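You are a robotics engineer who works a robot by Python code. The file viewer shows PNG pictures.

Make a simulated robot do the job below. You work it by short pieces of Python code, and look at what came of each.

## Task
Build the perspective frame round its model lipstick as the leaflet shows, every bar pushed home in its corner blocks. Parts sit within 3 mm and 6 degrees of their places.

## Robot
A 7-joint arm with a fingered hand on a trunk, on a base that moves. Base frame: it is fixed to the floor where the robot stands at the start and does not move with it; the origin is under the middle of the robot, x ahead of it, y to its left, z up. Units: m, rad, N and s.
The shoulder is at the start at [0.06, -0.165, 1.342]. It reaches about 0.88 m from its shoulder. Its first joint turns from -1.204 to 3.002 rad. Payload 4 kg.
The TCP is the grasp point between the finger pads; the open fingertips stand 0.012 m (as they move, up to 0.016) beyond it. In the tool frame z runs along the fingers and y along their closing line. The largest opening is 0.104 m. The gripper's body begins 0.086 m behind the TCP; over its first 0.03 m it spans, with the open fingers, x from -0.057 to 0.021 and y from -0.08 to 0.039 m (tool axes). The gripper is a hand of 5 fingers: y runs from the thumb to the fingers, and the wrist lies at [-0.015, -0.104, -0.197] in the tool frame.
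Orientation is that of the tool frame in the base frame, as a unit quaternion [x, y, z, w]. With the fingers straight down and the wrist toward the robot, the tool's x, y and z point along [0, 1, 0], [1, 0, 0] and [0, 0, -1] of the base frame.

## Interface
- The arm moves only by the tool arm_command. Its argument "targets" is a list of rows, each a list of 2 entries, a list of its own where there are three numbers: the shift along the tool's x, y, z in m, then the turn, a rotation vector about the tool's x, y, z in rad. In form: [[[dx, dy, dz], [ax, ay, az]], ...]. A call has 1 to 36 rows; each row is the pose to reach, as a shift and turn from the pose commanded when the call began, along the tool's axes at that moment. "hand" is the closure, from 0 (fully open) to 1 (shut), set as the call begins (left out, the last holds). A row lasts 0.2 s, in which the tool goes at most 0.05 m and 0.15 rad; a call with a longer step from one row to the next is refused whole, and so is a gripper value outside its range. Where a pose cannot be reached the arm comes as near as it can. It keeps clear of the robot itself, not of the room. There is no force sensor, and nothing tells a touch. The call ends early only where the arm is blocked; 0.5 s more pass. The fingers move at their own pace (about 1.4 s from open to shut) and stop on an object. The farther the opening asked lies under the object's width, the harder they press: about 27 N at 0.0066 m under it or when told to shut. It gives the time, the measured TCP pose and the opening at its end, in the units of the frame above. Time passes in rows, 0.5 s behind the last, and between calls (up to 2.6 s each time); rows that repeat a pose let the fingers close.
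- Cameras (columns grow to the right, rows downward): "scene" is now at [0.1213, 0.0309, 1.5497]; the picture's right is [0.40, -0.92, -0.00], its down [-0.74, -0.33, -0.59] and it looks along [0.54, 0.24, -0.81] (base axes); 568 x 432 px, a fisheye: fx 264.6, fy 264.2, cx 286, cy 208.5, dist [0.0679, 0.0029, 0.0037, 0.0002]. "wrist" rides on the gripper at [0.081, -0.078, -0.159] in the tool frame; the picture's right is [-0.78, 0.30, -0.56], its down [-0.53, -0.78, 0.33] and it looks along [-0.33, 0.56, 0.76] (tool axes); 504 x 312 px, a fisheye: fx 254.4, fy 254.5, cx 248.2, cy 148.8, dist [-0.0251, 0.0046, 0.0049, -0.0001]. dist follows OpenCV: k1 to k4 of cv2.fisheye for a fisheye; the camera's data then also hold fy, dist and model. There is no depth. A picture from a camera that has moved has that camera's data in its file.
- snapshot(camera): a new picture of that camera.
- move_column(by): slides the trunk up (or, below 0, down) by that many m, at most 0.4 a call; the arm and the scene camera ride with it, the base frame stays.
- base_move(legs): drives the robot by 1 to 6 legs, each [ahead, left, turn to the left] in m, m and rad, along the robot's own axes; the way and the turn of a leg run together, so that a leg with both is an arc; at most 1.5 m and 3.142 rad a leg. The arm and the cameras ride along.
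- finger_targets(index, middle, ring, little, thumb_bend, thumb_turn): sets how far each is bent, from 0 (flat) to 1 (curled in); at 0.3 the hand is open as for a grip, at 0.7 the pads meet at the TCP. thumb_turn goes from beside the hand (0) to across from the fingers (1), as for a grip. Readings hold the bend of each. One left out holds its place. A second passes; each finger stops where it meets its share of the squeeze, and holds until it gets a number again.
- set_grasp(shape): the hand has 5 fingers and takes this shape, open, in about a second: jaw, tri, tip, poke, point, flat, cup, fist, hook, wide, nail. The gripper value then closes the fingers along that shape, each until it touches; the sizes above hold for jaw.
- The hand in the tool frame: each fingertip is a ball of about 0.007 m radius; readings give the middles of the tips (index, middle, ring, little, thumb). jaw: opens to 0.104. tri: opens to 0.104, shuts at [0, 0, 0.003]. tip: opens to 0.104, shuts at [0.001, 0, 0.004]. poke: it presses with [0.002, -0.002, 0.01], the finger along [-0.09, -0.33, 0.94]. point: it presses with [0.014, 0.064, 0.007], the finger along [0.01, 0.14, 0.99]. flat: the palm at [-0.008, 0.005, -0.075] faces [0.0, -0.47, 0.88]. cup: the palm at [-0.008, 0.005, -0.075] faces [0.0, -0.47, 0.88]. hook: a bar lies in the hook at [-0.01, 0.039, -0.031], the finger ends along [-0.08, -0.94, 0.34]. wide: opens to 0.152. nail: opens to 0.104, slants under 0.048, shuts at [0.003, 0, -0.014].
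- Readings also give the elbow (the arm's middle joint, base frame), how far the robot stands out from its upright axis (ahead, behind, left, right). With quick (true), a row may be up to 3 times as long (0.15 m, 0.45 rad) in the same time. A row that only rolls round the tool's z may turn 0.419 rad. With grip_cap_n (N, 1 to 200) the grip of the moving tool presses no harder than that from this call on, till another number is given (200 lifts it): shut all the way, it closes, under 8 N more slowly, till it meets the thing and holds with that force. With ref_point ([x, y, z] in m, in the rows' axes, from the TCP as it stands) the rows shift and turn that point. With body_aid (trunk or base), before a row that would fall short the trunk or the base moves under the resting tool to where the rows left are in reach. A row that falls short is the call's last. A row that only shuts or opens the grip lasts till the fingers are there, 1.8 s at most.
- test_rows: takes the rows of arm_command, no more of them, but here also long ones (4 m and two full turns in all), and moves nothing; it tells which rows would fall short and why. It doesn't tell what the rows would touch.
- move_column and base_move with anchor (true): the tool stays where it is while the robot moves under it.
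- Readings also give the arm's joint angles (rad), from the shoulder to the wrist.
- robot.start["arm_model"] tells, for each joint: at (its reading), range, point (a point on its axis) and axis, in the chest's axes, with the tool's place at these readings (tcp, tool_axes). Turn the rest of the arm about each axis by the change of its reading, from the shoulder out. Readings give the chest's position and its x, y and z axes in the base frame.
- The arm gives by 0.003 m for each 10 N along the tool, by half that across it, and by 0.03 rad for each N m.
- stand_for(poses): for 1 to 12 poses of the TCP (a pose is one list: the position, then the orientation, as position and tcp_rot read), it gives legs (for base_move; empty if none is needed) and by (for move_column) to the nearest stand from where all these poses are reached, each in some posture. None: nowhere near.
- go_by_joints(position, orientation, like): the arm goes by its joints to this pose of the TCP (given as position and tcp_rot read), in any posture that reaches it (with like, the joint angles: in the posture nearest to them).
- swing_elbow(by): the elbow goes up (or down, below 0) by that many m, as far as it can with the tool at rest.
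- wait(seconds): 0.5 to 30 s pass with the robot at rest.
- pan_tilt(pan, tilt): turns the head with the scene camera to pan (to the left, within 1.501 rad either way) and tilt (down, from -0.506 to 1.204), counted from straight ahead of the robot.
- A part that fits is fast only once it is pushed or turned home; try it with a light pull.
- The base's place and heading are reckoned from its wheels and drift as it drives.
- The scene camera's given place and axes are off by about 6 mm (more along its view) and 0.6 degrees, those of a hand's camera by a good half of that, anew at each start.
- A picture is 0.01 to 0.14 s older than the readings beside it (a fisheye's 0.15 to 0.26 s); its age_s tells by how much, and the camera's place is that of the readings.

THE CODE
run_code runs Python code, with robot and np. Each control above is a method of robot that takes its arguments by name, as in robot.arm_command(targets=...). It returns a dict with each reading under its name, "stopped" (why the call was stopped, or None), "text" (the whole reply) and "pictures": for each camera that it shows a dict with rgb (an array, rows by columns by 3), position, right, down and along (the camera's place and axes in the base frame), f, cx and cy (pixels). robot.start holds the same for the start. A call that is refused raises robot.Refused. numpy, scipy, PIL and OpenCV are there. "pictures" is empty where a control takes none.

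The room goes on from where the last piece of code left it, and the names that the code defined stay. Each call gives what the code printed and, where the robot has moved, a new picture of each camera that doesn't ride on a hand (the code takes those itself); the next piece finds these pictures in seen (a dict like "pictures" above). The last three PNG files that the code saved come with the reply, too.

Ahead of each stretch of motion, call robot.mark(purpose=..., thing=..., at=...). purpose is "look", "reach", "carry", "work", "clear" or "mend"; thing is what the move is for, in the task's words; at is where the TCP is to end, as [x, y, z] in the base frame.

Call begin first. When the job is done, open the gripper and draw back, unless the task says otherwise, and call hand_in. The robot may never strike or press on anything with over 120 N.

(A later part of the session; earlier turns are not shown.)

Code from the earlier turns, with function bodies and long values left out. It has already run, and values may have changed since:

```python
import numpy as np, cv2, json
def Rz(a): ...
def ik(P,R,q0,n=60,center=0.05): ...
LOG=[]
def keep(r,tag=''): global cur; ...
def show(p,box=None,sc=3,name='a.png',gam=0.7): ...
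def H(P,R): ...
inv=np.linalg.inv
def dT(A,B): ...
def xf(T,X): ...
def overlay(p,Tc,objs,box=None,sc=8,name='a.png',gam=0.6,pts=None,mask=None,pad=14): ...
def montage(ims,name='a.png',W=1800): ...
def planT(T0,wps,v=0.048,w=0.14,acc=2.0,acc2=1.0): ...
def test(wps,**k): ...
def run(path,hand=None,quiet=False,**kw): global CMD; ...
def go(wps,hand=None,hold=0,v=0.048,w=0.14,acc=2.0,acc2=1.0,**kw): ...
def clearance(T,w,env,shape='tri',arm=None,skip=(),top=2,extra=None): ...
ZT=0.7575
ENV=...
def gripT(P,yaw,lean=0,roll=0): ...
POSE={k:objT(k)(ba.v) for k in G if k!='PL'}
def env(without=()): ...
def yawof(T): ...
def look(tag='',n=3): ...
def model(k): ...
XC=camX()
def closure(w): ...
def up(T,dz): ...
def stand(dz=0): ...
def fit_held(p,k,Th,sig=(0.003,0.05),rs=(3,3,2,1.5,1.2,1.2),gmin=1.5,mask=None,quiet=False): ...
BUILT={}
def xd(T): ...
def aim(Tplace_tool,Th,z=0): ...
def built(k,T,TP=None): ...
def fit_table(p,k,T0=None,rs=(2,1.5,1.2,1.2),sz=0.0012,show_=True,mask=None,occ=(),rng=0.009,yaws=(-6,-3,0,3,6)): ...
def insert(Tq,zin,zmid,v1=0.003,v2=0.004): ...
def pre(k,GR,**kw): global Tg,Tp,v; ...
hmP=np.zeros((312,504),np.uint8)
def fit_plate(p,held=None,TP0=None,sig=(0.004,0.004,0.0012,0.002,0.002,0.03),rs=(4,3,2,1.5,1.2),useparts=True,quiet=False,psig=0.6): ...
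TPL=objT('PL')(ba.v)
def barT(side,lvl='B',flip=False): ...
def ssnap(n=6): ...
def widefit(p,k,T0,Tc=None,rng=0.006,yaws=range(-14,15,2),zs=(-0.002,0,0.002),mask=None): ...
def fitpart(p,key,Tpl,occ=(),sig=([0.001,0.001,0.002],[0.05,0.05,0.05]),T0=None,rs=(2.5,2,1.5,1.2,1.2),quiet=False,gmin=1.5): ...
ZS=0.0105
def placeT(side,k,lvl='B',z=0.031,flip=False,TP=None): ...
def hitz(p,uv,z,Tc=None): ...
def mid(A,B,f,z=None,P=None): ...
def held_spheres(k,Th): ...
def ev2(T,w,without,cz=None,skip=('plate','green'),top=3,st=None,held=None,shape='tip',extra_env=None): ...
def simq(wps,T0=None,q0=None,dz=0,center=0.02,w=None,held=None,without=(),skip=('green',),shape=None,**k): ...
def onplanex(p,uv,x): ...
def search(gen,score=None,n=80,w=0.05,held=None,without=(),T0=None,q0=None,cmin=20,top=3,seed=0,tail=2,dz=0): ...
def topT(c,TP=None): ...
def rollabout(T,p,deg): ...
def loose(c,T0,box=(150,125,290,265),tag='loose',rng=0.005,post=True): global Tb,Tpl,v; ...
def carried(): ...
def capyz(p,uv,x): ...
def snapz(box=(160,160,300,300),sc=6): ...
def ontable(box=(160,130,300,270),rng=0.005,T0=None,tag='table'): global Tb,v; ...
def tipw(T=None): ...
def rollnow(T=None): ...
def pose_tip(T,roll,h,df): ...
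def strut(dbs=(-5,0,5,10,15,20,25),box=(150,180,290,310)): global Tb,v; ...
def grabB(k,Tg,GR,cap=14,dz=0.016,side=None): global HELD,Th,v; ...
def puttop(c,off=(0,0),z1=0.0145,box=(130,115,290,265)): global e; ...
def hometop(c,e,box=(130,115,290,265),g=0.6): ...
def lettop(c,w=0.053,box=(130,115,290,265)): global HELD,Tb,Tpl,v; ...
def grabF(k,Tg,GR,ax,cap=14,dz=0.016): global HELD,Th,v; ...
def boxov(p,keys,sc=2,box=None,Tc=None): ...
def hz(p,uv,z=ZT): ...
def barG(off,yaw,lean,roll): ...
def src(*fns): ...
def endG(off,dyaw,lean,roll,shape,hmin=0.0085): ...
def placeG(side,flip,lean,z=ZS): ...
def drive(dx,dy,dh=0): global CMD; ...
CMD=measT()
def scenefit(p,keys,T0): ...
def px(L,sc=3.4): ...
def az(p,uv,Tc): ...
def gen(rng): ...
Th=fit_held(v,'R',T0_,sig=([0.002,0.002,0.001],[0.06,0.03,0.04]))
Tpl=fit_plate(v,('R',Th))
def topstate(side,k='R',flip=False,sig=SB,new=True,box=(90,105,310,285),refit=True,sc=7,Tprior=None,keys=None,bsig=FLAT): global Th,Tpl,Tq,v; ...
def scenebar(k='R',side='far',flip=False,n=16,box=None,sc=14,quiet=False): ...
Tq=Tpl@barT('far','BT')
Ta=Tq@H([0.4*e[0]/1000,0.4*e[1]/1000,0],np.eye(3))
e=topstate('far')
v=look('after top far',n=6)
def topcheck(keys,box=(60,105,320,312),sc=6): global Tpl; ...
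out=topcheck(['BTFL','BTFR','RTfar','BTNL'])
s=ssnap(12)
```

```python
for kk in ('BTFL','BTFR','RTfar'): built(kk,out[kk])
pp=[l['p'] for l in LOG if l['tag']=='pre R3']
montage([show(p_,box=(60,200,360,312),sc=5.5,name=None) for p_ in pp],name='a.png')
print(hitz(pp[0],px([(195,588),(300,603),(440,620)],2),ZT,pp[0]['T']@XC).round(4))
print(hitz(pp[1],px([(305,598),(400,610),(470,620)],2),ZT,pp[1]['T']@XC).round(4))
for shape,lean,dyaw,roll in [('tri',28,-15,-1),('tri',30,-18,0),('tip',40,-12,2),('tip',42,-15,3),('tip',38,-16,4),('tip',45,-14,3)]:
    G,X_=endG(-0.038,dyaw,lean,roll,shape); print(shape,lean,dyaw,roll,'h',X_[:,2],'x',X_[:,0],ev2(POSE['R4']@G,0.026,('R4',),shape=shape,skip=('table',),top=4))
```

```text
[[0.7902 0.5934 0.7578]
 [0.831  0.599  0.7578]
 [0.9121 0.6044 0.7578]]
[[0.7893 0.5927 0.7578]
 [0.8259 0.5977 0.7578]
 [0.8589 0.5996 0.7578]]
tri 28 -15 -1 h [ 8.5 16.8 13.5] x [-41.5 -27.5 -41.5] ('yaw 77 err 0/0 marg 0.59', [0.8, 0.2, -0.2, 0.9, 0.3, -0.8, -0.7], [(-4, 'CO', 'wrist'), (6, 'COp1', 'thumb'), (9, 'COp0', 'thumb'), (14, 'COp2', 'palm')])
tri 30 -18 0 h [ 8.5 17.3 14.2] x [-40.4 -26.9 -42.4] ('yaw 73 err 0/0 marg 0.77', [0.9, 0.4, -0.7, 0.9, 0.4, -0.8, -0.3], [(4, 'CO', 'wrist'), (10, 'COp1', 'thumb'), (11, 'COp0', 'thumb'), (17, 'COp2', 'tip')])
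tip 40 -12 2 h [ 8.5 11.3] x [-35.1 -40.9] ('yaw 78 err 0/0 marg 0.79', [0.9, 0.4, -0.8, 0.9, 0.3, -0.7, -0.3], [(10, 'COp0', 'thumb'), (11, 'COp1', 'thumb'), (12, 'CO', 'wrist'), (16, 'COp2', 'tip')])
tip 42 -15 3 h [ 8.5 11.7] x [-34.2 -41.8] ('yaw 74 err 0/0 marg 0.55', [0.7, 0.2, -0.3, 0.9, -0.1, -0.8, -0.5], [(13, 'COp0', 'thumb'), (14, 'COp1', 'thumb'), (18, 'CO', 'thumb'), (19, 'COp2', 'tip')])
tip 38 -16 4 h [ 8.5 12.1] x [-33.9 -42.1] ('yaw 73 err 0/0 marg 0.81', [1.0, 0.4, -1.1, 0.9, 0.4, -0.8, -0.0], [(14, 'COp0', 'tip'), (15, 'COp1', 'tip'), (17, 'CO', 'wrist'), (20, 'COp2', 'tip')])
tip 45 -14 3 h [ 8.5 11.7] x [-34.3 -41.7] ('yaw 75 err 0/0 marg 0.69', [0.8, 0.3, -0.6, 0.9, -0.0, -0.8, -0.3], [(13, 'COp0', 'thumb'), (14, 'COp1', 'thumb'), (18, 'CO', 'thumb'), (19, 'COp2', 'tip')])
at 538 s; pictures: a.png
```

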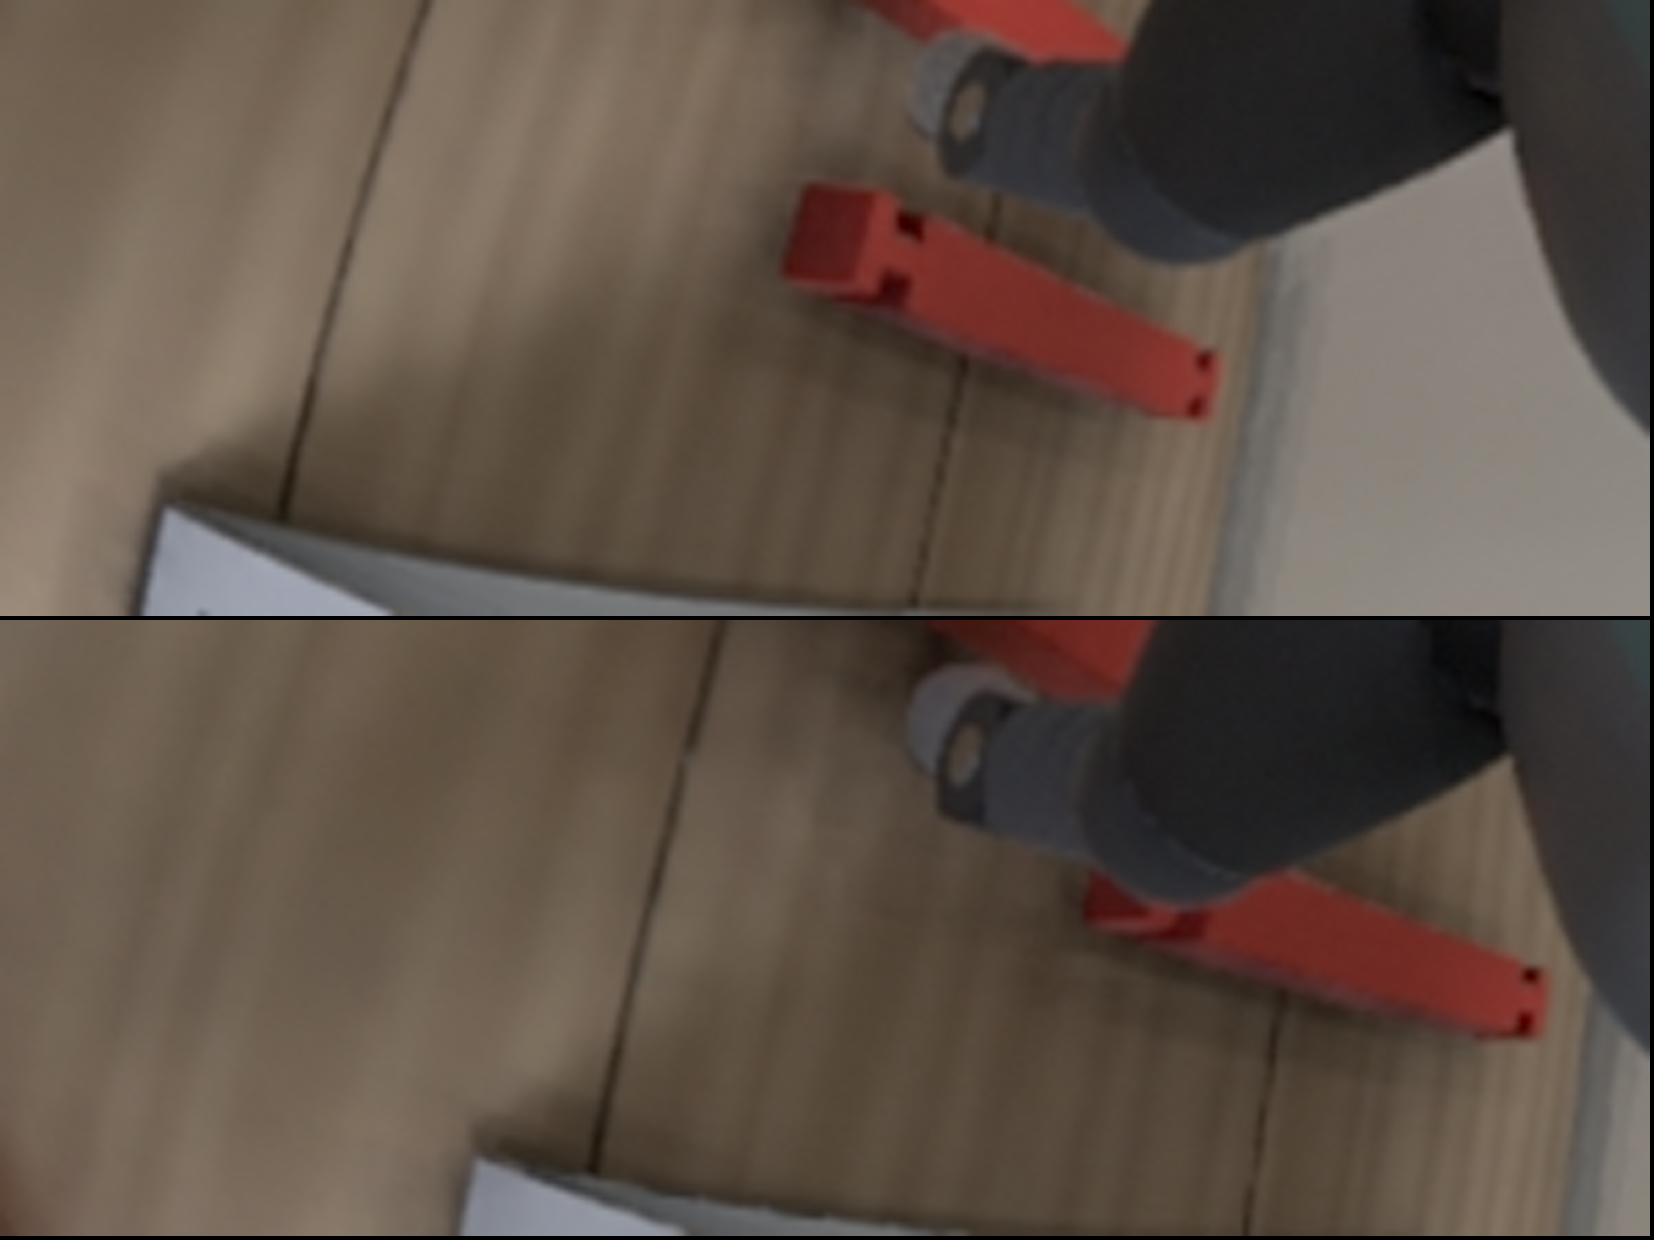

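```python
for i in range(5): ENV.pop('COp%d'%i)
ENV['COfoot']=(H([0.905,0.395,0.761],Rz(4.7)),np.array([0.10,0.2085,0.004]))
ENV['COprop']=(H([0.95,0.398,0.83],Rz(4.7)),np.array([0.05,0.15,0.07]))
GE,X_=endG(-0.0395,-17,30,-1,'tri',hmin=0.008); Tg=POSE['R4']@GE; print(X_,ev2(Tg,0.026,('R4',),shape='tri',skip=('table',),top=4))
Tend=H(Tg[:3,3]+[-0.010,0.003,0.026],Tg[:3,:3]); T0_=CMD.copy()
def gen(rng):
    W1=H(T0_[:3,3]+[-0.004,0,0.03],T0_[:3,:3])
    W2=mid(T0_,Tend,rng.uniform(0.1,0.5),P=[rng.uniform(0.8,0.87),rng.uniform(0.08,0.22),rng.uniform(1.0,1.02)])
    W3=mid(T0_,Tend,rng.uniform(0.85,1.0),P=[rng.uniform(0.76,0.82),rng.uniform(0.58,0.66),rng.uniform(0.86,0.93)])
    W4=H(Tend[:3,3]+[-0.035,0.006,0.03],Tend[:3,:3])
    return [(W1,0.025),W2,W3,W4,(Tend,0.03)]
good=search(gen,n=60,w=0.03,cmin=22,tail=4)
```

```text
[[-42.3  16.    8. ]
 [-28.7  11.9  16.8]
 [-43.5 -13.9  13.3]] ('yaw 75 err 0/0 marg 0.58', [0.8, 0.2, -0.2, 0.9, 0.2, -0.8, -0.6], [(2, 'CO', 'wrist'), (27, 'COfoot', 'tip'), (46, 'left', 'finger'), (62, 'COprop', 'wrist')])
score -0.02 rows 23 marg 0.46 step 0.35 clear [10, 17, 27, 34, 35, 27, 32, 45, 47, 48, 47, 46, 45, 44, 43, 43, 43, 46, 35, 22, 18, 15, 14] q [ 0.9   0.42 -0.78  1.    0.46 -0.83 -0.24] [([1.017, 0.022, 1.0], 5), ([0.862, 0.168, 1.007], 33), ([0.774, 0.642, 0.872], 70), ([0.841, 0.669, 0.83], 75), ([0.876, 0.663, 0.8], 75)]
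score -0.09 rows 23 marg 0.39 step 0.33 clear [10, 17, 27, 37, 34, 35, 54, 64, 65, 65, 63, 62, 60, 59, 57, 55, 52, 47, 34, 21, 18, 15, 14] q [ 0.92  0.44 -0.83  1.    0.48 -0.82 -0.21] [([1.017, 0.022, 1.0], 5), ([0.841, 0.147, 1.005], 35), ([0.761, 0.626, 0.873], 65), ([0.841, 0.669, 0.83], 75), ([0.876, 0.663, 0.8], 75)]
score -0.09 rows 23 marg 0.40 step 0.36 clear [10, 17, 27, 36, 33, 34, 49, 60, 62, 61, 59, 57, 55, 53, 52, 50, 48, 48, 34, 22, 18, 15, 14] q [ 0.9   0.43 -0.79  1.    0.46 -0.83 -0.23] [([1.017, 0.022, 1.0], 5), ([0.844, 0.15, 1.003], 36), ([0.779, 0.637, 0.892], 71), ([0.841, 0.669, 0.83], 75), ([0.876, 0.663, 0.8], 75)]
at 538 s; pictures: none, as the robot has not moved
```

```python
wp=good[1]
if test(wp):
    robot.mark(purpose='reach',thing='red bar',at=Tg[:3,3].round(3).tolist())
    go(wp,hand=closure(0.026),hold=1)
    Tg=pre('R4',GE,sz=0.0006)
    s=ssnap(8); show(s,box=(130,130,240,230),sc=9,name='c.png')
```

```text
23 rows: ok
t 543.8 P [0.8762, 0.6625, 0.7976] yaw 75.2 z [ 0.493 -0.115 -0.862] w 0.0267 q [0.934, 0.476, -0.887, 1.028, 0.503, -0.817, -0.176] elb [0.6141, 0.2969, 0.9947] chest z 1.1686  
   meas-cmd mm [ 0.6 -0.9 -2.7] deg [-0.05 -0.34  0.04]
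R4 moved [ 2.1 -0.7  0.1 -0.   0.  -0.2] sd [0.79 0.29 0.55] [(100, 106, 0.24)]
to go [ 10.9  -2.5 -22.6   0.1   0.3  -0.2]
at 544 s; pictures: scene, a.png, b.png, c.png
```

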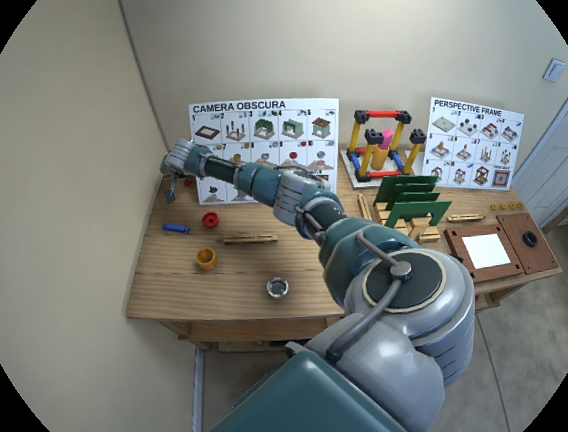

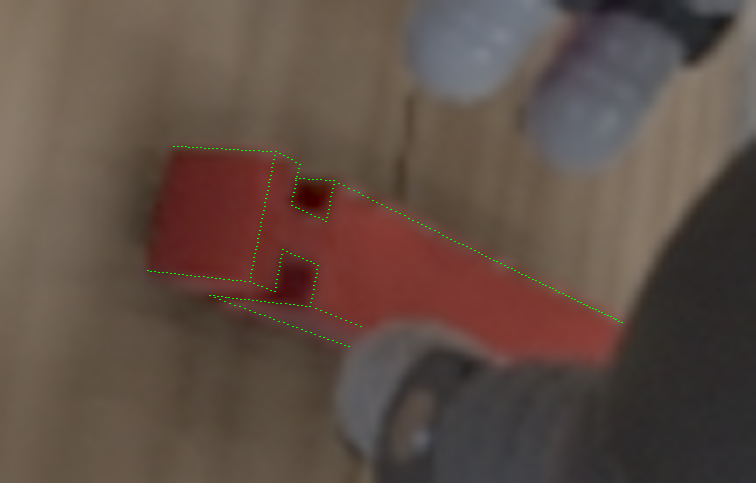

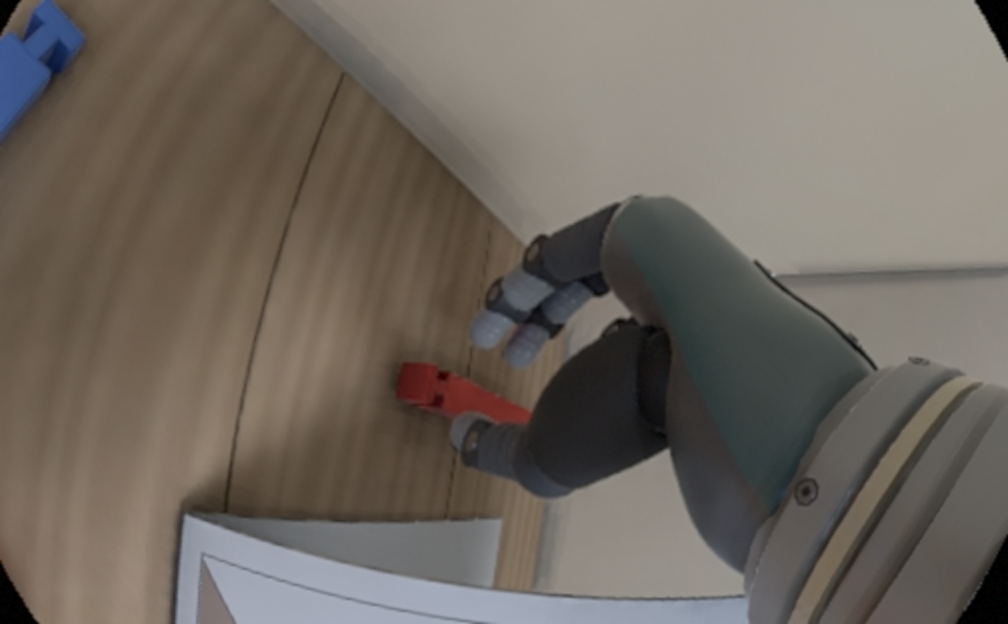

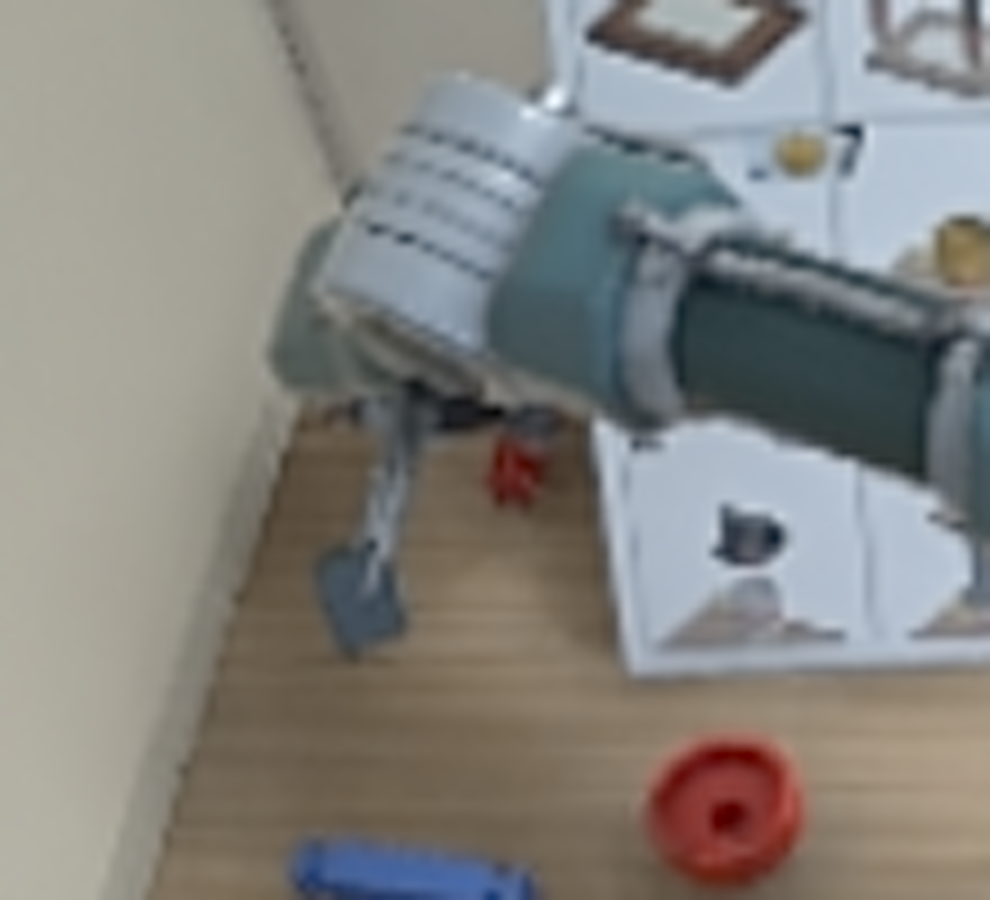

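```python
Tg2=up(Tg,-0.0012); Tg2[1,3]+=0.0005
wp=[(up(Tg2,0.016),0.012),(Tg2,0.01)]
if test(wp):
    go(wp,acc=1,acc2=1)
    run([CMD]*3,hand=closure(0.011),grip_cap_n=10); print(cur['fingertips'])
    v=look('end grip R4',n=5); T0_=widefit(v,'R',inv(GE),yaws=range(-20,3,2),zs=(-0.001,0,0.001),rng=0.012); Th=fit_held(v,'R',T0_,sig=(0.002,0.08)); print(xd(v['T']@Th))
    overlay(v,XC,[(Th,*model('R'))],box=(200,140,320,260),sc=8,name='a.png'); show(v,name='b.png',sc=2)
```

```text
6 rows: ok
t 545.1 P [0.8874, 0.6616, 0.7757] yaw 75.3 z [ 0.484 -0.112 -0.868] w 0.0268 q [0.937, 0.447, -0.887, 0.918, 0.532, -0.738, -0.229] elb [0.6108, 0.3029, 0.9921] chest z 1.1677  
   meas-cmd mm [ 0.8  0.2 -0.7] deg [ 0.05 -0.06  0.25]
t 546.7 P [0.8871, 0.66, 0.7762] yaw 75.3 z [ 0.483 -0.114 -0.868] w 0.0151 q [0.935, 0.447, -0.887, 0.918, 0.534, -0.738, -0.23] elb [0.6108, 0.3029, 0.9921] chest z 1.1676  
   meas-cmd mm [ 0.5 -1.4 -0.2] deg [-0.08  0.06  0.32]
[[0.0081, 0.0121, 0.0031], [-0.0102, 0.0152, 0.003], [-0.0243, -0.0073, -0.0622], [-0.0356, -0.0082, -0.0682], [-0.0005, -0.0142, 0.0021]]
[[ 2.2193 -4.      0.001  -0.003  -0.002 ]
 [ 2.2009 -2.      0.001  -0.003   0.    ]
 [ 2.1904  0.      0.001  -0.003   0.002 ]
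 [ 2.166  -6.      0.001  -0.003  -0.0035]]
R in hand moved mm [ 0.  -0.9 -1. ] deg [-0.94  0.67 -1.44] sd [1.65 0.86 1.23] [1.48 1.19 0.83] [(80, 91, 0.19)]
[925.65 657.76 758.93  -0.99   1.02  -3.63]
at 547 s; pictures: scene, a.png, b.png
```

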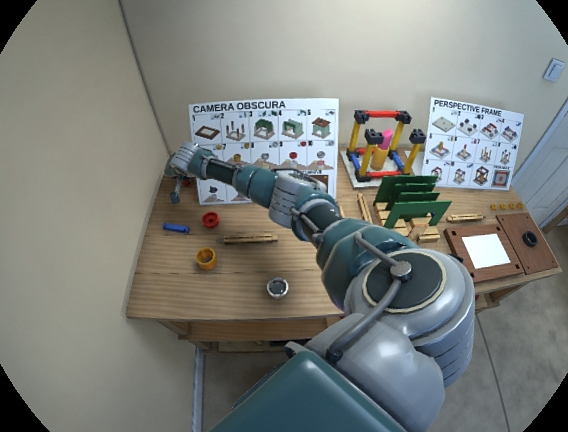

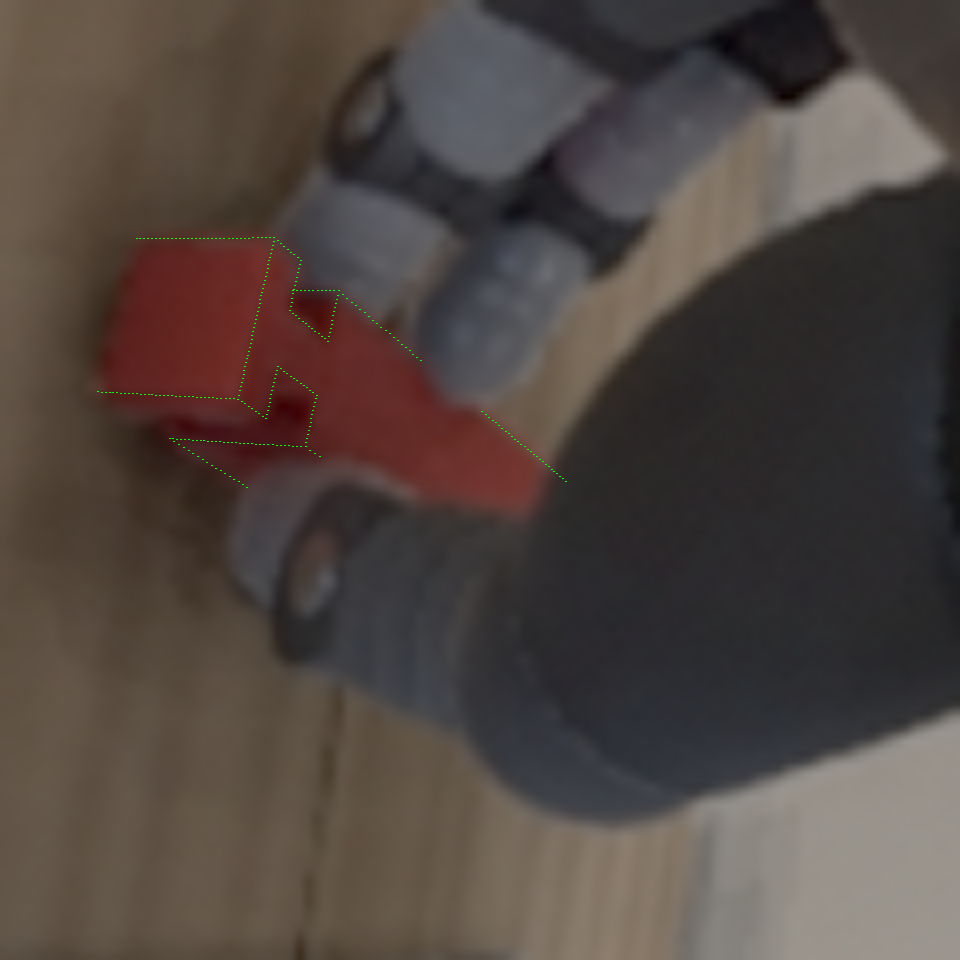

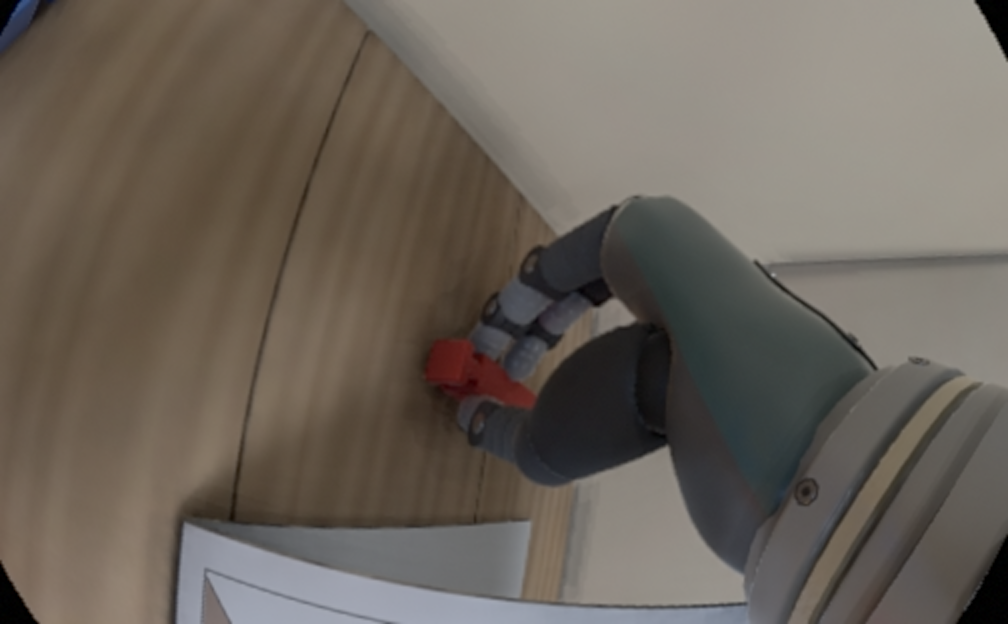

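```python
robot.mark(purpose='work',thing='red bar',at=[0.777,0.687,0.776])
T0_=CMD.copy(); R_=T0_[:3,:3]
wp=[H(T0_[:3,3]+[-0.015,0.004,0.0015],R_),H(T0_[:3,3]+[-0.095,0.024,0.0015],R_),H(T0_[:3,3]+[-0.11,0.027,0.0],R_)]
if test(wp,v=0.025):
    go(wp,v=0.025,acc=1,acc2=1,hold=1)
    v=look('dragged R4',n=5); T0_=widefit(v,'R',Th,yaws=range(-12,5,2),zs=(-0.001,0,0.001),rng=0.008); Th=fit_held(v,'R',T0_,sig=(0.002,0.06)); Tb=v['T']@Th; print(xd(Tb))
    overlay(v,XC,[(Th,*model('R'))],box=(200,140,320,260),sc=8,name='a.png'); show(v,name='b.png',sc=2)
    s=ssnap(8); show(s,box=(130,130,240,250),sc=8,name='c.png')
```

```text
8 rows: ok
t 548.8 P [0.7762, 0.6871, 0.7768] yaw 75.1 z [ 0.484 -0.115 -0.868] w 0.0146 q [0.812, 0.433, -0.92, 1.279, 0.281, -0.972, 0.077] elb [0.5919, 0.2923, 0.9642] chest z 1.1696  
   meas-cmd mm [-0.4 -1.3  0.4] deg [-0.03 -0.05  0.11]
[[ 3.1145 -4.      0.      0.     -0.0025]
 [ 3.0939 -2.      0.001  -0.0015 -0.0015]
 [ 3.087  -2.      0.      0.     -0.001 ]
 [ 3.0795 -4.      0.001  -0.0015 -0.0035]]
R in hand moved mm [ 1.  -0.6 -0.3] deg [-1.28 -0.34 -0.78] sd [1.28 0.8  0.95] [0.79 0.8  0.7 ] [(79, 88, 0.17)]
[815.43 680.74 759.5   -2.3    0.56  -8.6 ]
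at 549 s; pictures: scene, a.png, b.png, c.png
```

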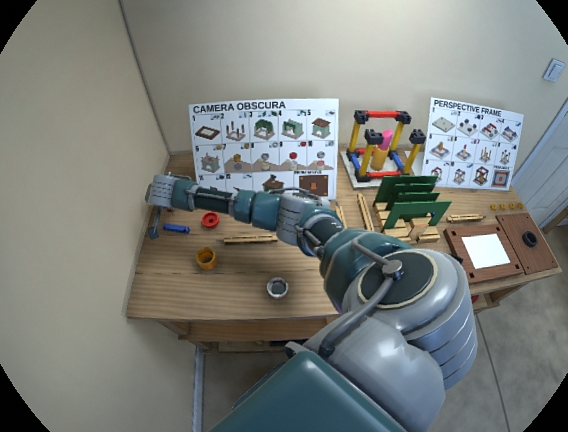

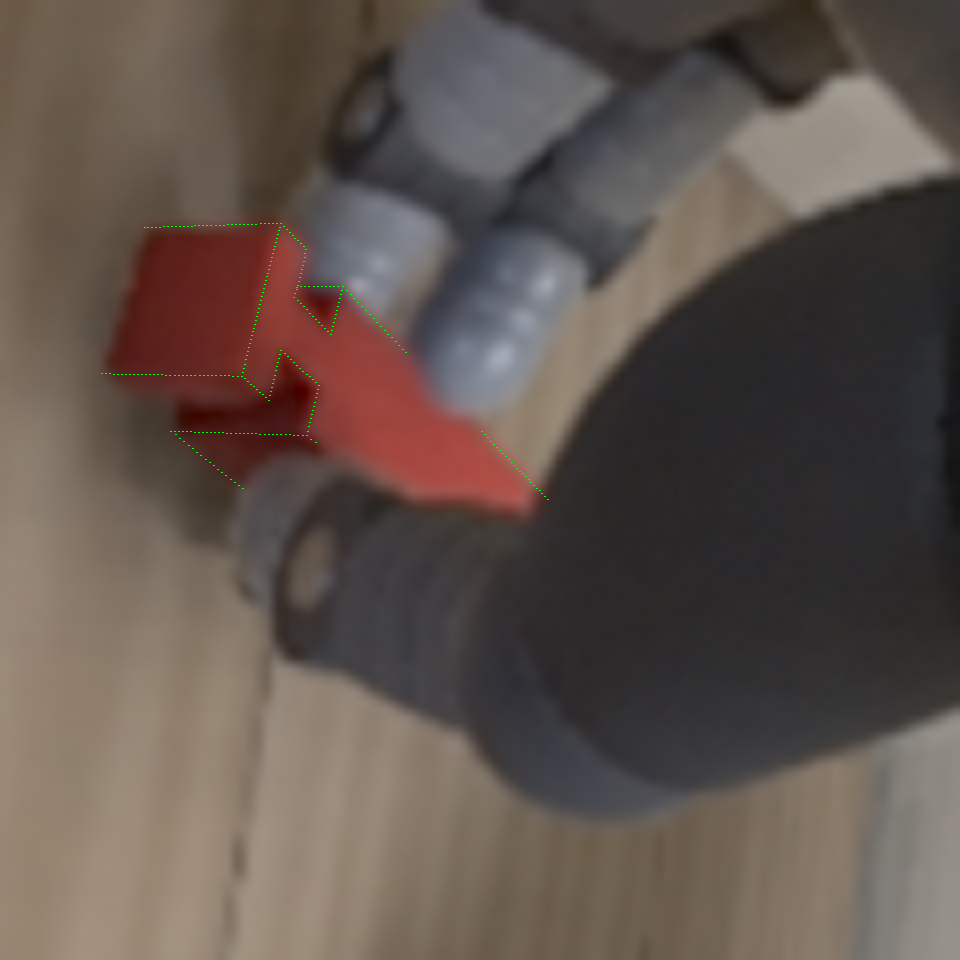

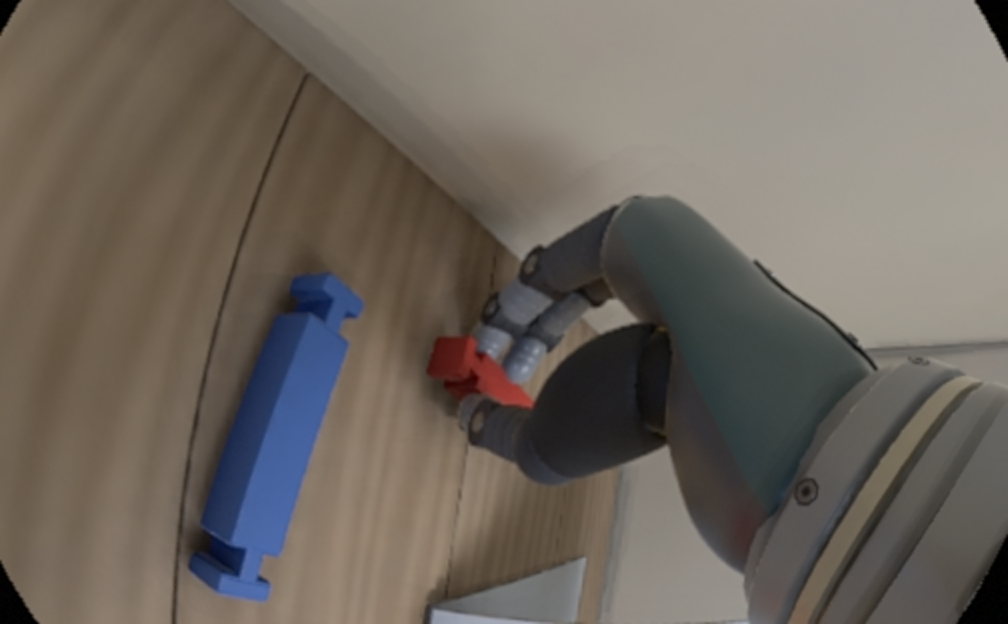

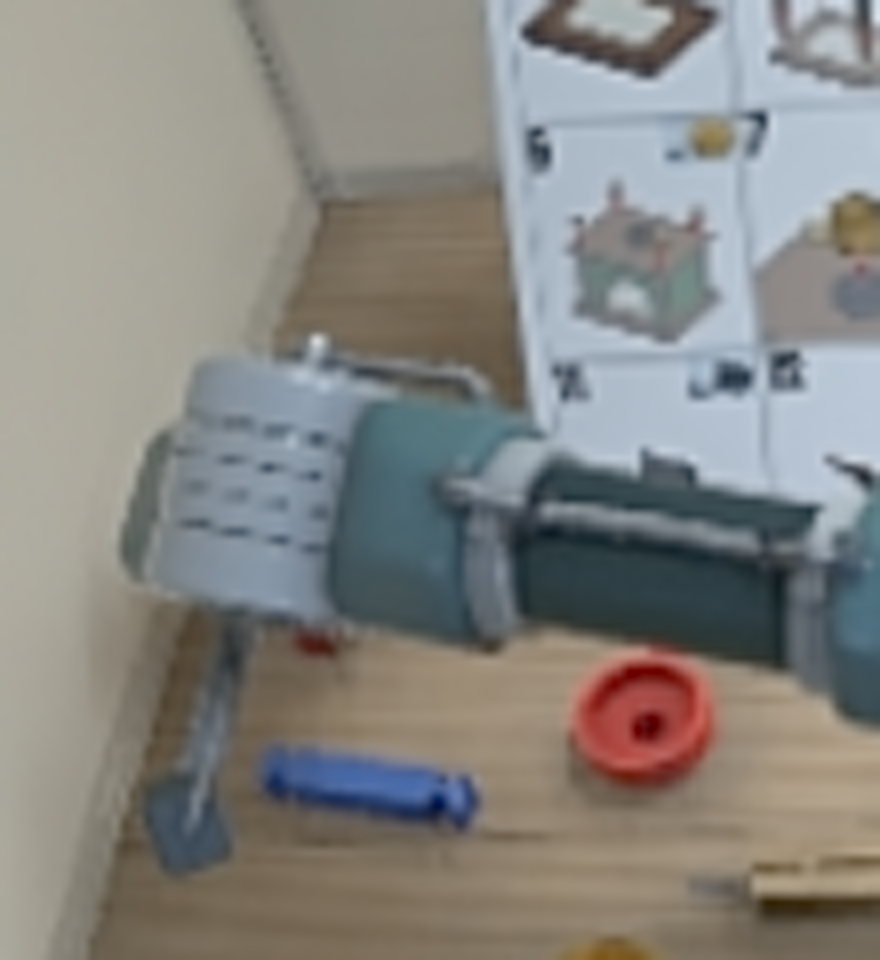

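```python
POSE['R4']=H([0.8155,0.681,ZT],Rz(-8))
GR=gripT([0,0,0.0135],90,8,-2.6); Tg=POSE['R4']@GR
print(ev2(Tg,0.03,('R4',),shape='tri',skip=('table',),top=4))
robot.mark(purpose='reach',thing='red bar',at=Tg[:3,3].round(3).tolist())
T1=up(Tg,0.008)
path=[CMD,CMD]+planT(CMD,[T1],v=0.02,w=0.12,acc=1,acc2=1); 
if test([T1],v=0.02,w=0.12,acc=1,acc2=1):
    run(path+[path[-1]],hand=closure(0.030),grip_cap_n=200)
    Tg=pre('R4',GR,sz=0.0006,rng=0.006)
```

```text
('yaw 82 err 0/0 marg 0.59', [0.8, 0.2, -0.1, 0.9, 0.6, -1.1, -0.8], [(18, 'CO', 'wrist'), (21, 'left', 'finger'), (42, 'COfoot', 'tip'), (64, 'COprop', 'wrist')])
6 rows: ok
t 551.7 P [0.8168, 0.6791, 0.7759] yaw 82.5 z [ 0.147  0.02  -0.989] w 0.0309 q [0.923, 0.456, -0.803, 0.942, 1.035, -0.864, -0.503] elb [0.6106, 0.3027, 0.993] chest z 1.1688  
   meas-cmd mm [ 1.3 -1.9 -3.4] deg [-0.33 -0.19  0.09]
R4 moved [ 1.2  0.6  0.3  0.   0.  -0.6] sd [0.24 0.34 0.55] [(221, 225, 0.23)]
to go [ 0.3  2.  -3.7  0.3  0.3 -0.6]
at 552 s; pictures: scene, a.png, b.png
```

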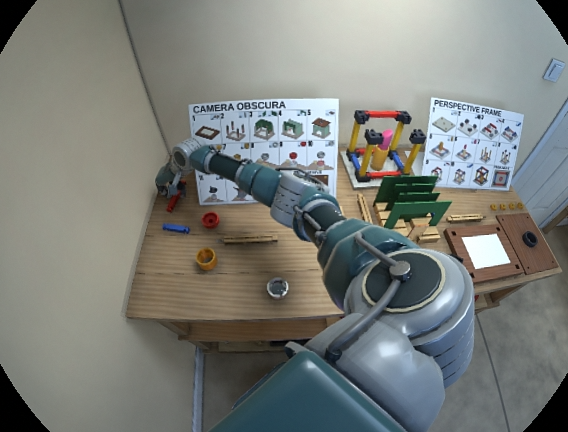

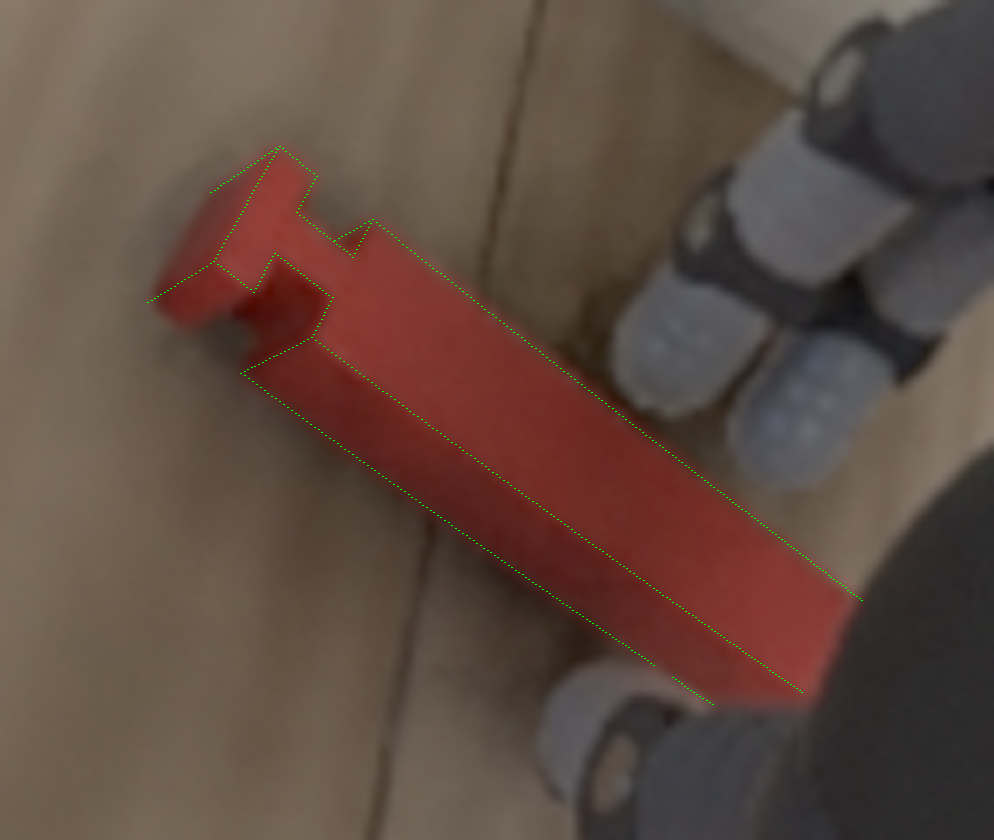

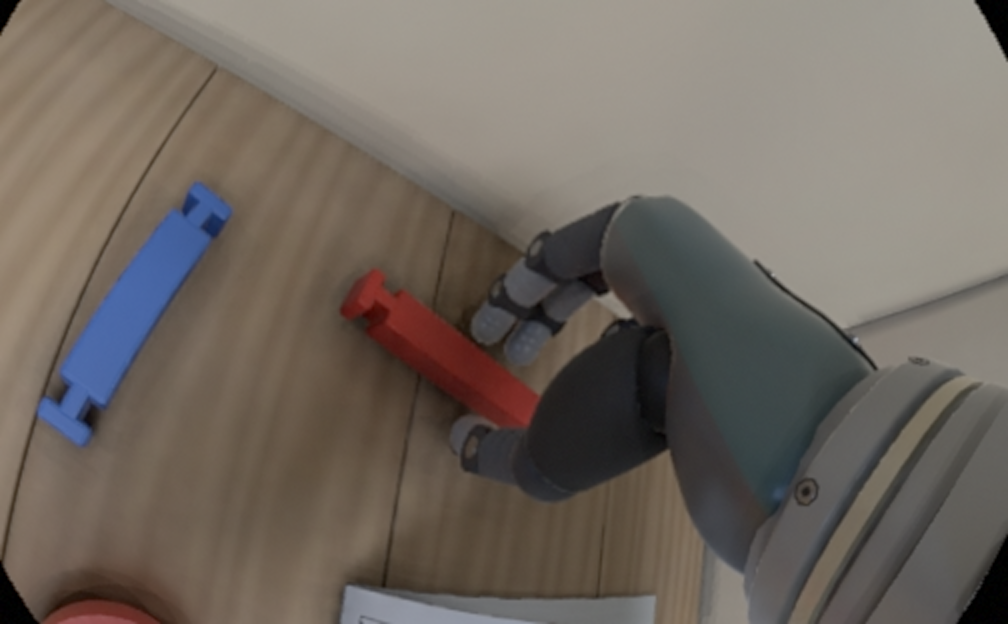

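```python
Tt=fit_table(v,'U1',show_=False,rng=0.004,sz=0.0006); POSE['U1']=v['T']@Tt
Tg2=H(Tg[:3,3]+[0,-0.0008,-0.0015],Tg[:3,:3])
go([(Tg2,0.004)],acc=0.5,acc2=0.5)
run([CMD]*3,hand=closure(0.011)); print(cur['fingertips'])
v=look('grip R4',n=5); Th=fit_table(v,'R4',T0=v['T']@inv(GR),rng=0.003,yaws=(-2,0,2),sz=0.0008); print('grip vs plan',xd(Th@GR))
Th2=fit_held(v,'R',Th,sig=(0.001,0.05)); HELD='R4'; POSE.pop('R4'); Th=Th2
Tend=placeT('near','R','BT',z=0.038); print(Tend[:3,3],yawof(Tend))
T0_=CMD.copy()
def gen(rng):
    W1=H(T0_[:3,3]+[-0.012,-0.003,0.035],T0_[:3,:3])
    W2=mid(T0_,Tend,rng.uniform(0.0,0.25),P=[rng.uniform(0.72,0.78),rng.uniform(0.56,0.64),rng.uniform(0.87,0.93)])
    W3=mid(T0_,Tend,rng.uniform(0.7,1.0),P=[rng.uniform(0.78,0.85),rng.uniform(0.08,0.2),rng.uniform(1.0,1.015)])
    W4=H(Tend[:3,3]+[-0.012,0.01,0.02],Tend[:3,:3])
    return [(W1,0.03),W2,W3,W4,(Tend,0.02)]
good=search(gen,n=60,w=0.013,held=('R4',Th),cmin=22,tail=3)
```

```text
U1 moved [-0.5 -1.   2.1  0.  -0.  -0.2] sd [0.04 0.06 0.17] [(304, 320, 0.2)]
t 552.5 P [0.8171, 0.6821, 0.7719] yaw 81.9 z [ 0.14   0.028 -0.99 ] w 0.031 q [0.922, 0.449, -0.796, 0.927, 1.042, -0.853, -0.508] elb [0.6119, 0.3034, 0.9894] chest z 1.1688  
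   meas-cmd mm [ 1.3 -0.1 -2.2] deg [-0.15 -0.01  0.21]
t 554.4 P [0.8175, 0.6826, 0.7724] yaw 82.0 z [ 0.14   0.028 -0.99 ] w 0.0137 q [0.922, 0.447, -0.796, 0.923, 1.042, -0.852, -0.51] elb [0.6099, 0.303, 0.9904] chest z 1.1688  
   meas-cmd mm [ 1.7  0.4 -1.7] deg [-0.16 -0.01  0.32]
[[0.0079, 0.0123, 0.003], [-0.0092, 0.0129, 0.0029], [-0.0254, -0.0055, -0.0638], [-0.0359, -0.0069, -0.07], [0.0002, -0.0136, 0.0019]]
R4 moved [-1.   1.9  0.  -0.   0.   0.2] sd [0.28 0.45 0.67] [(178, 187, 0.16)]
grip vs plan [ 1.26  1.71 -0.13 -0.03  0.01 -0.22]
R in hand moved mm [-0. -0.  0.] deg [-0.25  0.08  0.1 ] sd [0.33 0.5  0.73] [0.9  0.65 0.47] [(177, 186, 0.17)]
[0.8983 0.008  0.983 ] 7.496651016694871
score 0.01 rows 22 marg 0.40 step 0.22 clear [21, 26, 32, 42, 34, 37, 43, 45, 47, 49, 52, 55, 58, 62, 64, 43, 38, 35, 30, 21, 14, 12] q [ 0.58  2.1  -1.13  1.58  1.62 -0.48  0.4 ] [([0.804, 0.679, 0.809], 81), ([0.764, 0.634, 0.928], 79), ([0.84, 0.198, 1.014], 29), ([0.886, 0.018, 1.003], 7), ([0.898, 0.008, 0.983], 7)]
score 0.00 rows 22 marg 0.40 step 0.22 clear [21, 26, 37, 25, 25, 54, 66, 66, 64, 63, 62, 61, 60, 58, 52, 32, 32, 32, 29, 21, 14, 12] q [ 0.54  2.1  -1.12  1.58  1.64 -0.46  0.4 ] [([0.804, 0.679, 0.809], 81), ([0.724, 0.58, 0.904], 70), ([0.849, 0.191, 1.002], 20), ([0.886, 0.018, 1.003], 7), ([0.898, 0.008, 0.983], 7)]
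score 0.00 rows 22 marg 0.40 step 0.22 clear [21, 26, 32, 42, 34, 41, 48, 53, 58, 64, 70, 77, 78, 78, 72, 49, 42, 36, 30, 21, 14, 12] q [ 0.61  2.09 -1.14  1.58  1.6  -0.5   0.41] [([0.804, 0.679, 0.809], 81), ([0.755, 0.637, 0.913], 78), ([0.82, 0.198, 1.013], 7), ([0.886, 0.018, 1.003], 7), ([0.898, 0.008, 0.983], 7)]
at 554 s; pictures: scene, a.png
```

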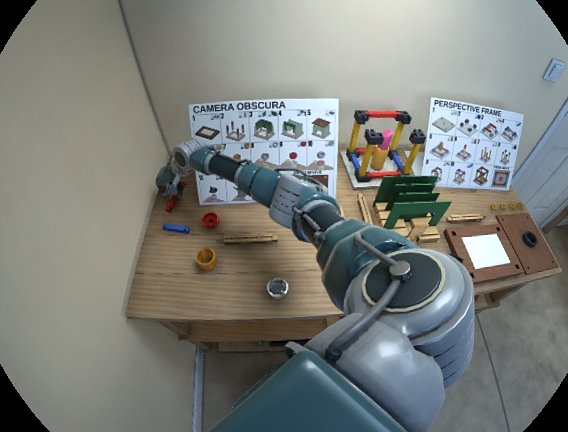

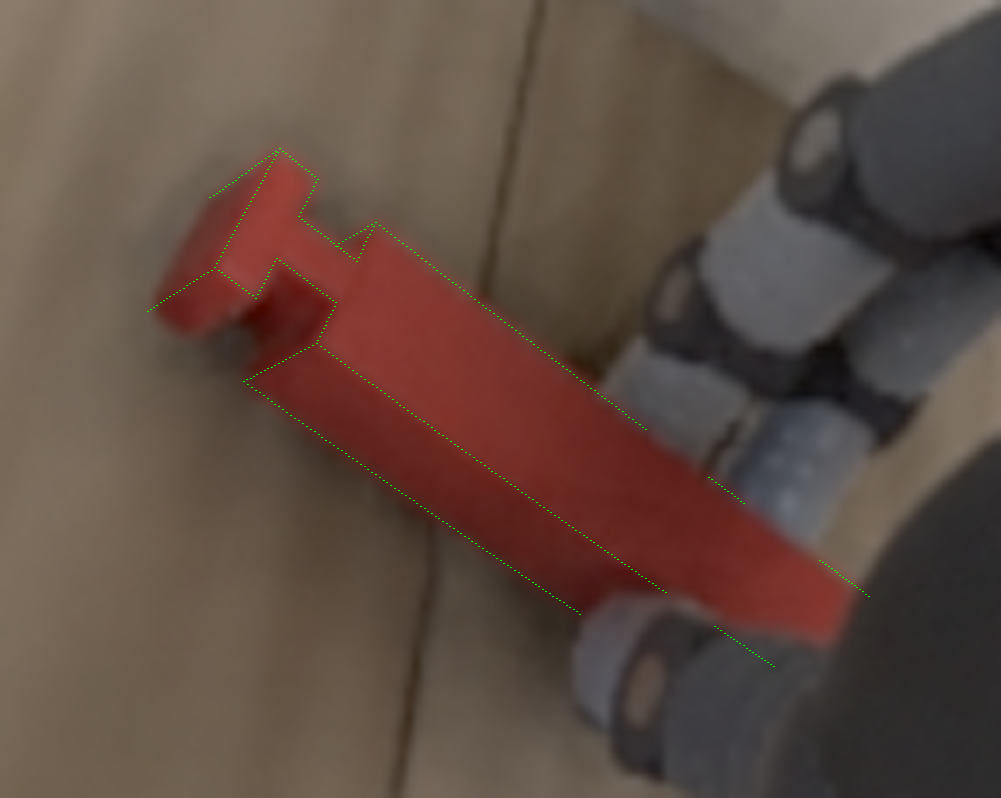

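```python
for dz in (0.02,0.06,0.13): print(clearance(up(CMD,dz),0.013,env(),'tri',skip=('table',),top=3,extra=held_spheres('R4',Th)))
T0_=up(CMD,0.13)
def gen(rng):
    W2=mid(T0_,Tend,rng.uniform(0.05,0.3),P=[rng.uniform(0.75,0.8),rng.uniform(0.56,0.64),rng.uniform(0.93,0.97)])
    W3=mid(T0_,Tend,rng.uniform(0.7,1.0),P=[rng.uniform(0.79,0.85),rng.uniform(0.08,0.2),rng.uniform(1.0,1.015)])
    W4=H(Tend[:3,3]+[-0.012,0.01,0.02],Tend[:3,:3])
    return [W2,W3,W4,(Tend,0.02)]
good=search(gen,n=50,w=0.013,held=('R4',Th),cmin=28,tail=4,T0=T0_,dz=0.13)
```

```text
[(24, 'left', 'finger'), (28, 'CO', 'wrist'), (48, 'U1a', 'held')]
[(24, 'left', 'finger'), (45, 'CO', 'palm'), (68, 'U1a', 'held')]
[(24, 'left', 'finger'), (60, 'CO', 'curled'), (125, 'COprop', 'held')]
score 0.13 rows 20 marg 0.56 step 0.21 clear [27, 39, 35, 40, 44, 46, 48, 50, 52, 55, 58, 61, 62, 42, 38, 35, 30, 21, 14, 12] q [ 0.13  1.94 -1.11  1.5   0.91 -0.14  1.26] [([0.786, 0.634, 0.969], 75), ([0.842, 0.198, 1.014], 29), ([0.886, 0.018, 1.003], 7), ([0.898, 0.008, 0.983], 7)]
score 0.13 rows 19 marg 0.55 step 0.24 clear [28, 40, 28, 45, 53, 54, 55, 57, 59, 61, 63, 68, 34, 31, 32, 29, 21, 14, 12] q [ 0.09  1.95 -1.09  1.5   0.83 -0.13  1.36] [([0.777, 0.595, 0.967], 73), ([0.834, 0.154, 1.0], 28), ([0.886, 0.018, 1.003], 7), ([0.898, 0.008, 0.983], 7)]
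score 0.13 rows 19 marg 0.53 step 0.24 clear [29, 35, 12, 29, 39, 43, 47, 51, 55, 59, 63, 68, 43, 41, 38, 31, 21, 14, 12] q [ 0.09  1.95 -1.09  1.5   0.84 -0.13  1.35] [([0.789, 0.567, 0.953], 68), ([0.838, 0.139, 1.015], 25), ([0.886, 0.018, 1.003], 7), ([0.898, 0.008, 0.983], 7)]
at 554 s; pictures: none, as the robot has not moved
```

```python
def gen(rng):
    W2=mid(T0_,Tend,rng.uniform(0.0,0.6),P=[rng.uniform(0.72,0.8),rng.uniform(0.45,0.64),rng.uniform(0.89,1.0)])
    W3=mid(T0_,Tend,rng.uniform(0.3,1.0),P=[rng.uniform(0.76,0.87),rng.uniform(0.06,0.25),rng.uniform(0.99,1.03)])
    W4=H(Tend[:3,3]+[-0.012,0.01,0.02],Tend[:3,:3])
    return [W2,W3,W4,(Tend,0.02)]
good=search(gen,score=lambda Q:-0.5*Q[-1,1]+0.3*abs(Q[-1,5]),n=120,w=0.013,held=('R4',Th),cmin=28,tail=4,T0=T0_,dz=0.13)
# the same with the elbow lowered first
bx,by,hd,cz=stand(0.13); Tch=H([bx,by,cz],Rz(hd)); Tc_=inv(Tch)@T0_
for j3 in(-0.5,-0.2,0.1):
    q0=np.array(cur['joint angles']); q0[2]=j3; q0[4]+=-(j3+0.8)*0.7; q0,ep,er,pts=ik(Tc_[:3,3],Tc_[:3,:3],q0,n=30,center=0)
    Q,E,M,_=simq(good[0],T0=T0_,q0=q0,center=0,dz=0.13); print(q0.round(2),xf(Tch,pts)[3].round(3),'->',Q[-1].round(2),M.min().round(2))
```

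```text
score -0.76 rows 21 marg 0.52 step 0.22 clear [28, 39, 22, 43, 60, 68, 72, 76, 79, 83, 86, 85, 69, 39, 31, 32, 32, 28, 21, 14, 12] q [ 0.45  1.9  -1.28  1.5   1.11 -0.25  0.92] [([0.748, 0.549, 0.937], 78), ([0.781, 0.24, 0.997], 57), ([0.886, 0.018, 1.003], 7), ([0.898, 0.008, 0.983], 7)]
score -0.78 rows 19 marg 0.58 step 0.21 clear [29, 35, 8, 23, 31, 33, 33, 34, 36, 37, 39, 42, 37, 33, 32, 29, 21, 14, 12] q [ 0.14  1.94 -1.11  1.5   0.92 -0.15  1.25] [([0.778, 0.55, 0.924], 75), ([0.858, 0.237, 1.004], 34), ([0.886, 0.018, 1.003], 7), ([0.898, 0.008, 0.983], 7)]
score -0.80 rows 20 marg 0.53 step 0.25 clear [28, 36, 21, 47, 74, 91, 90, 79, 67, 54, 42, 32, 33, 30, 29, 30, 28, 21, 14, 12] q [ 0.19  1.93 -1.14  1.5   0.98 -0.16  1.17] [([0.726, 0.497, 0.953], 54), ([0.869, 0.236, 0.996], 38), ([0.886, 0.018, 1.003], 7), ([0.898, 0.008, 0.983], 7)]
[ 0.85  0.37 -0.56  0.92  0.89 -0.94 -0.58] [0.595 0.314 1.1  ] -> [-0.7   0.99  0.91  1.5   0.88 -0.98  0.16] 0.37
[ 0.8   0.28 -0.34  0.92  0.73 -1.01 -0.67] [0.575 0.331 1.085] -> [-0.34  0.82  0.94  1.5   0.69 -1.19 -0.07] 0.52
[ 0.78  0.19 -0.14  0.92  0.58 -1.07 -0.76] [0.557 0.35  1.076] -> [-0.1   0.7   1.01  1.5   0.53 -1.32 -0.26] 0.51
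at 554 s; pictures: none, as the robot has not moved
```

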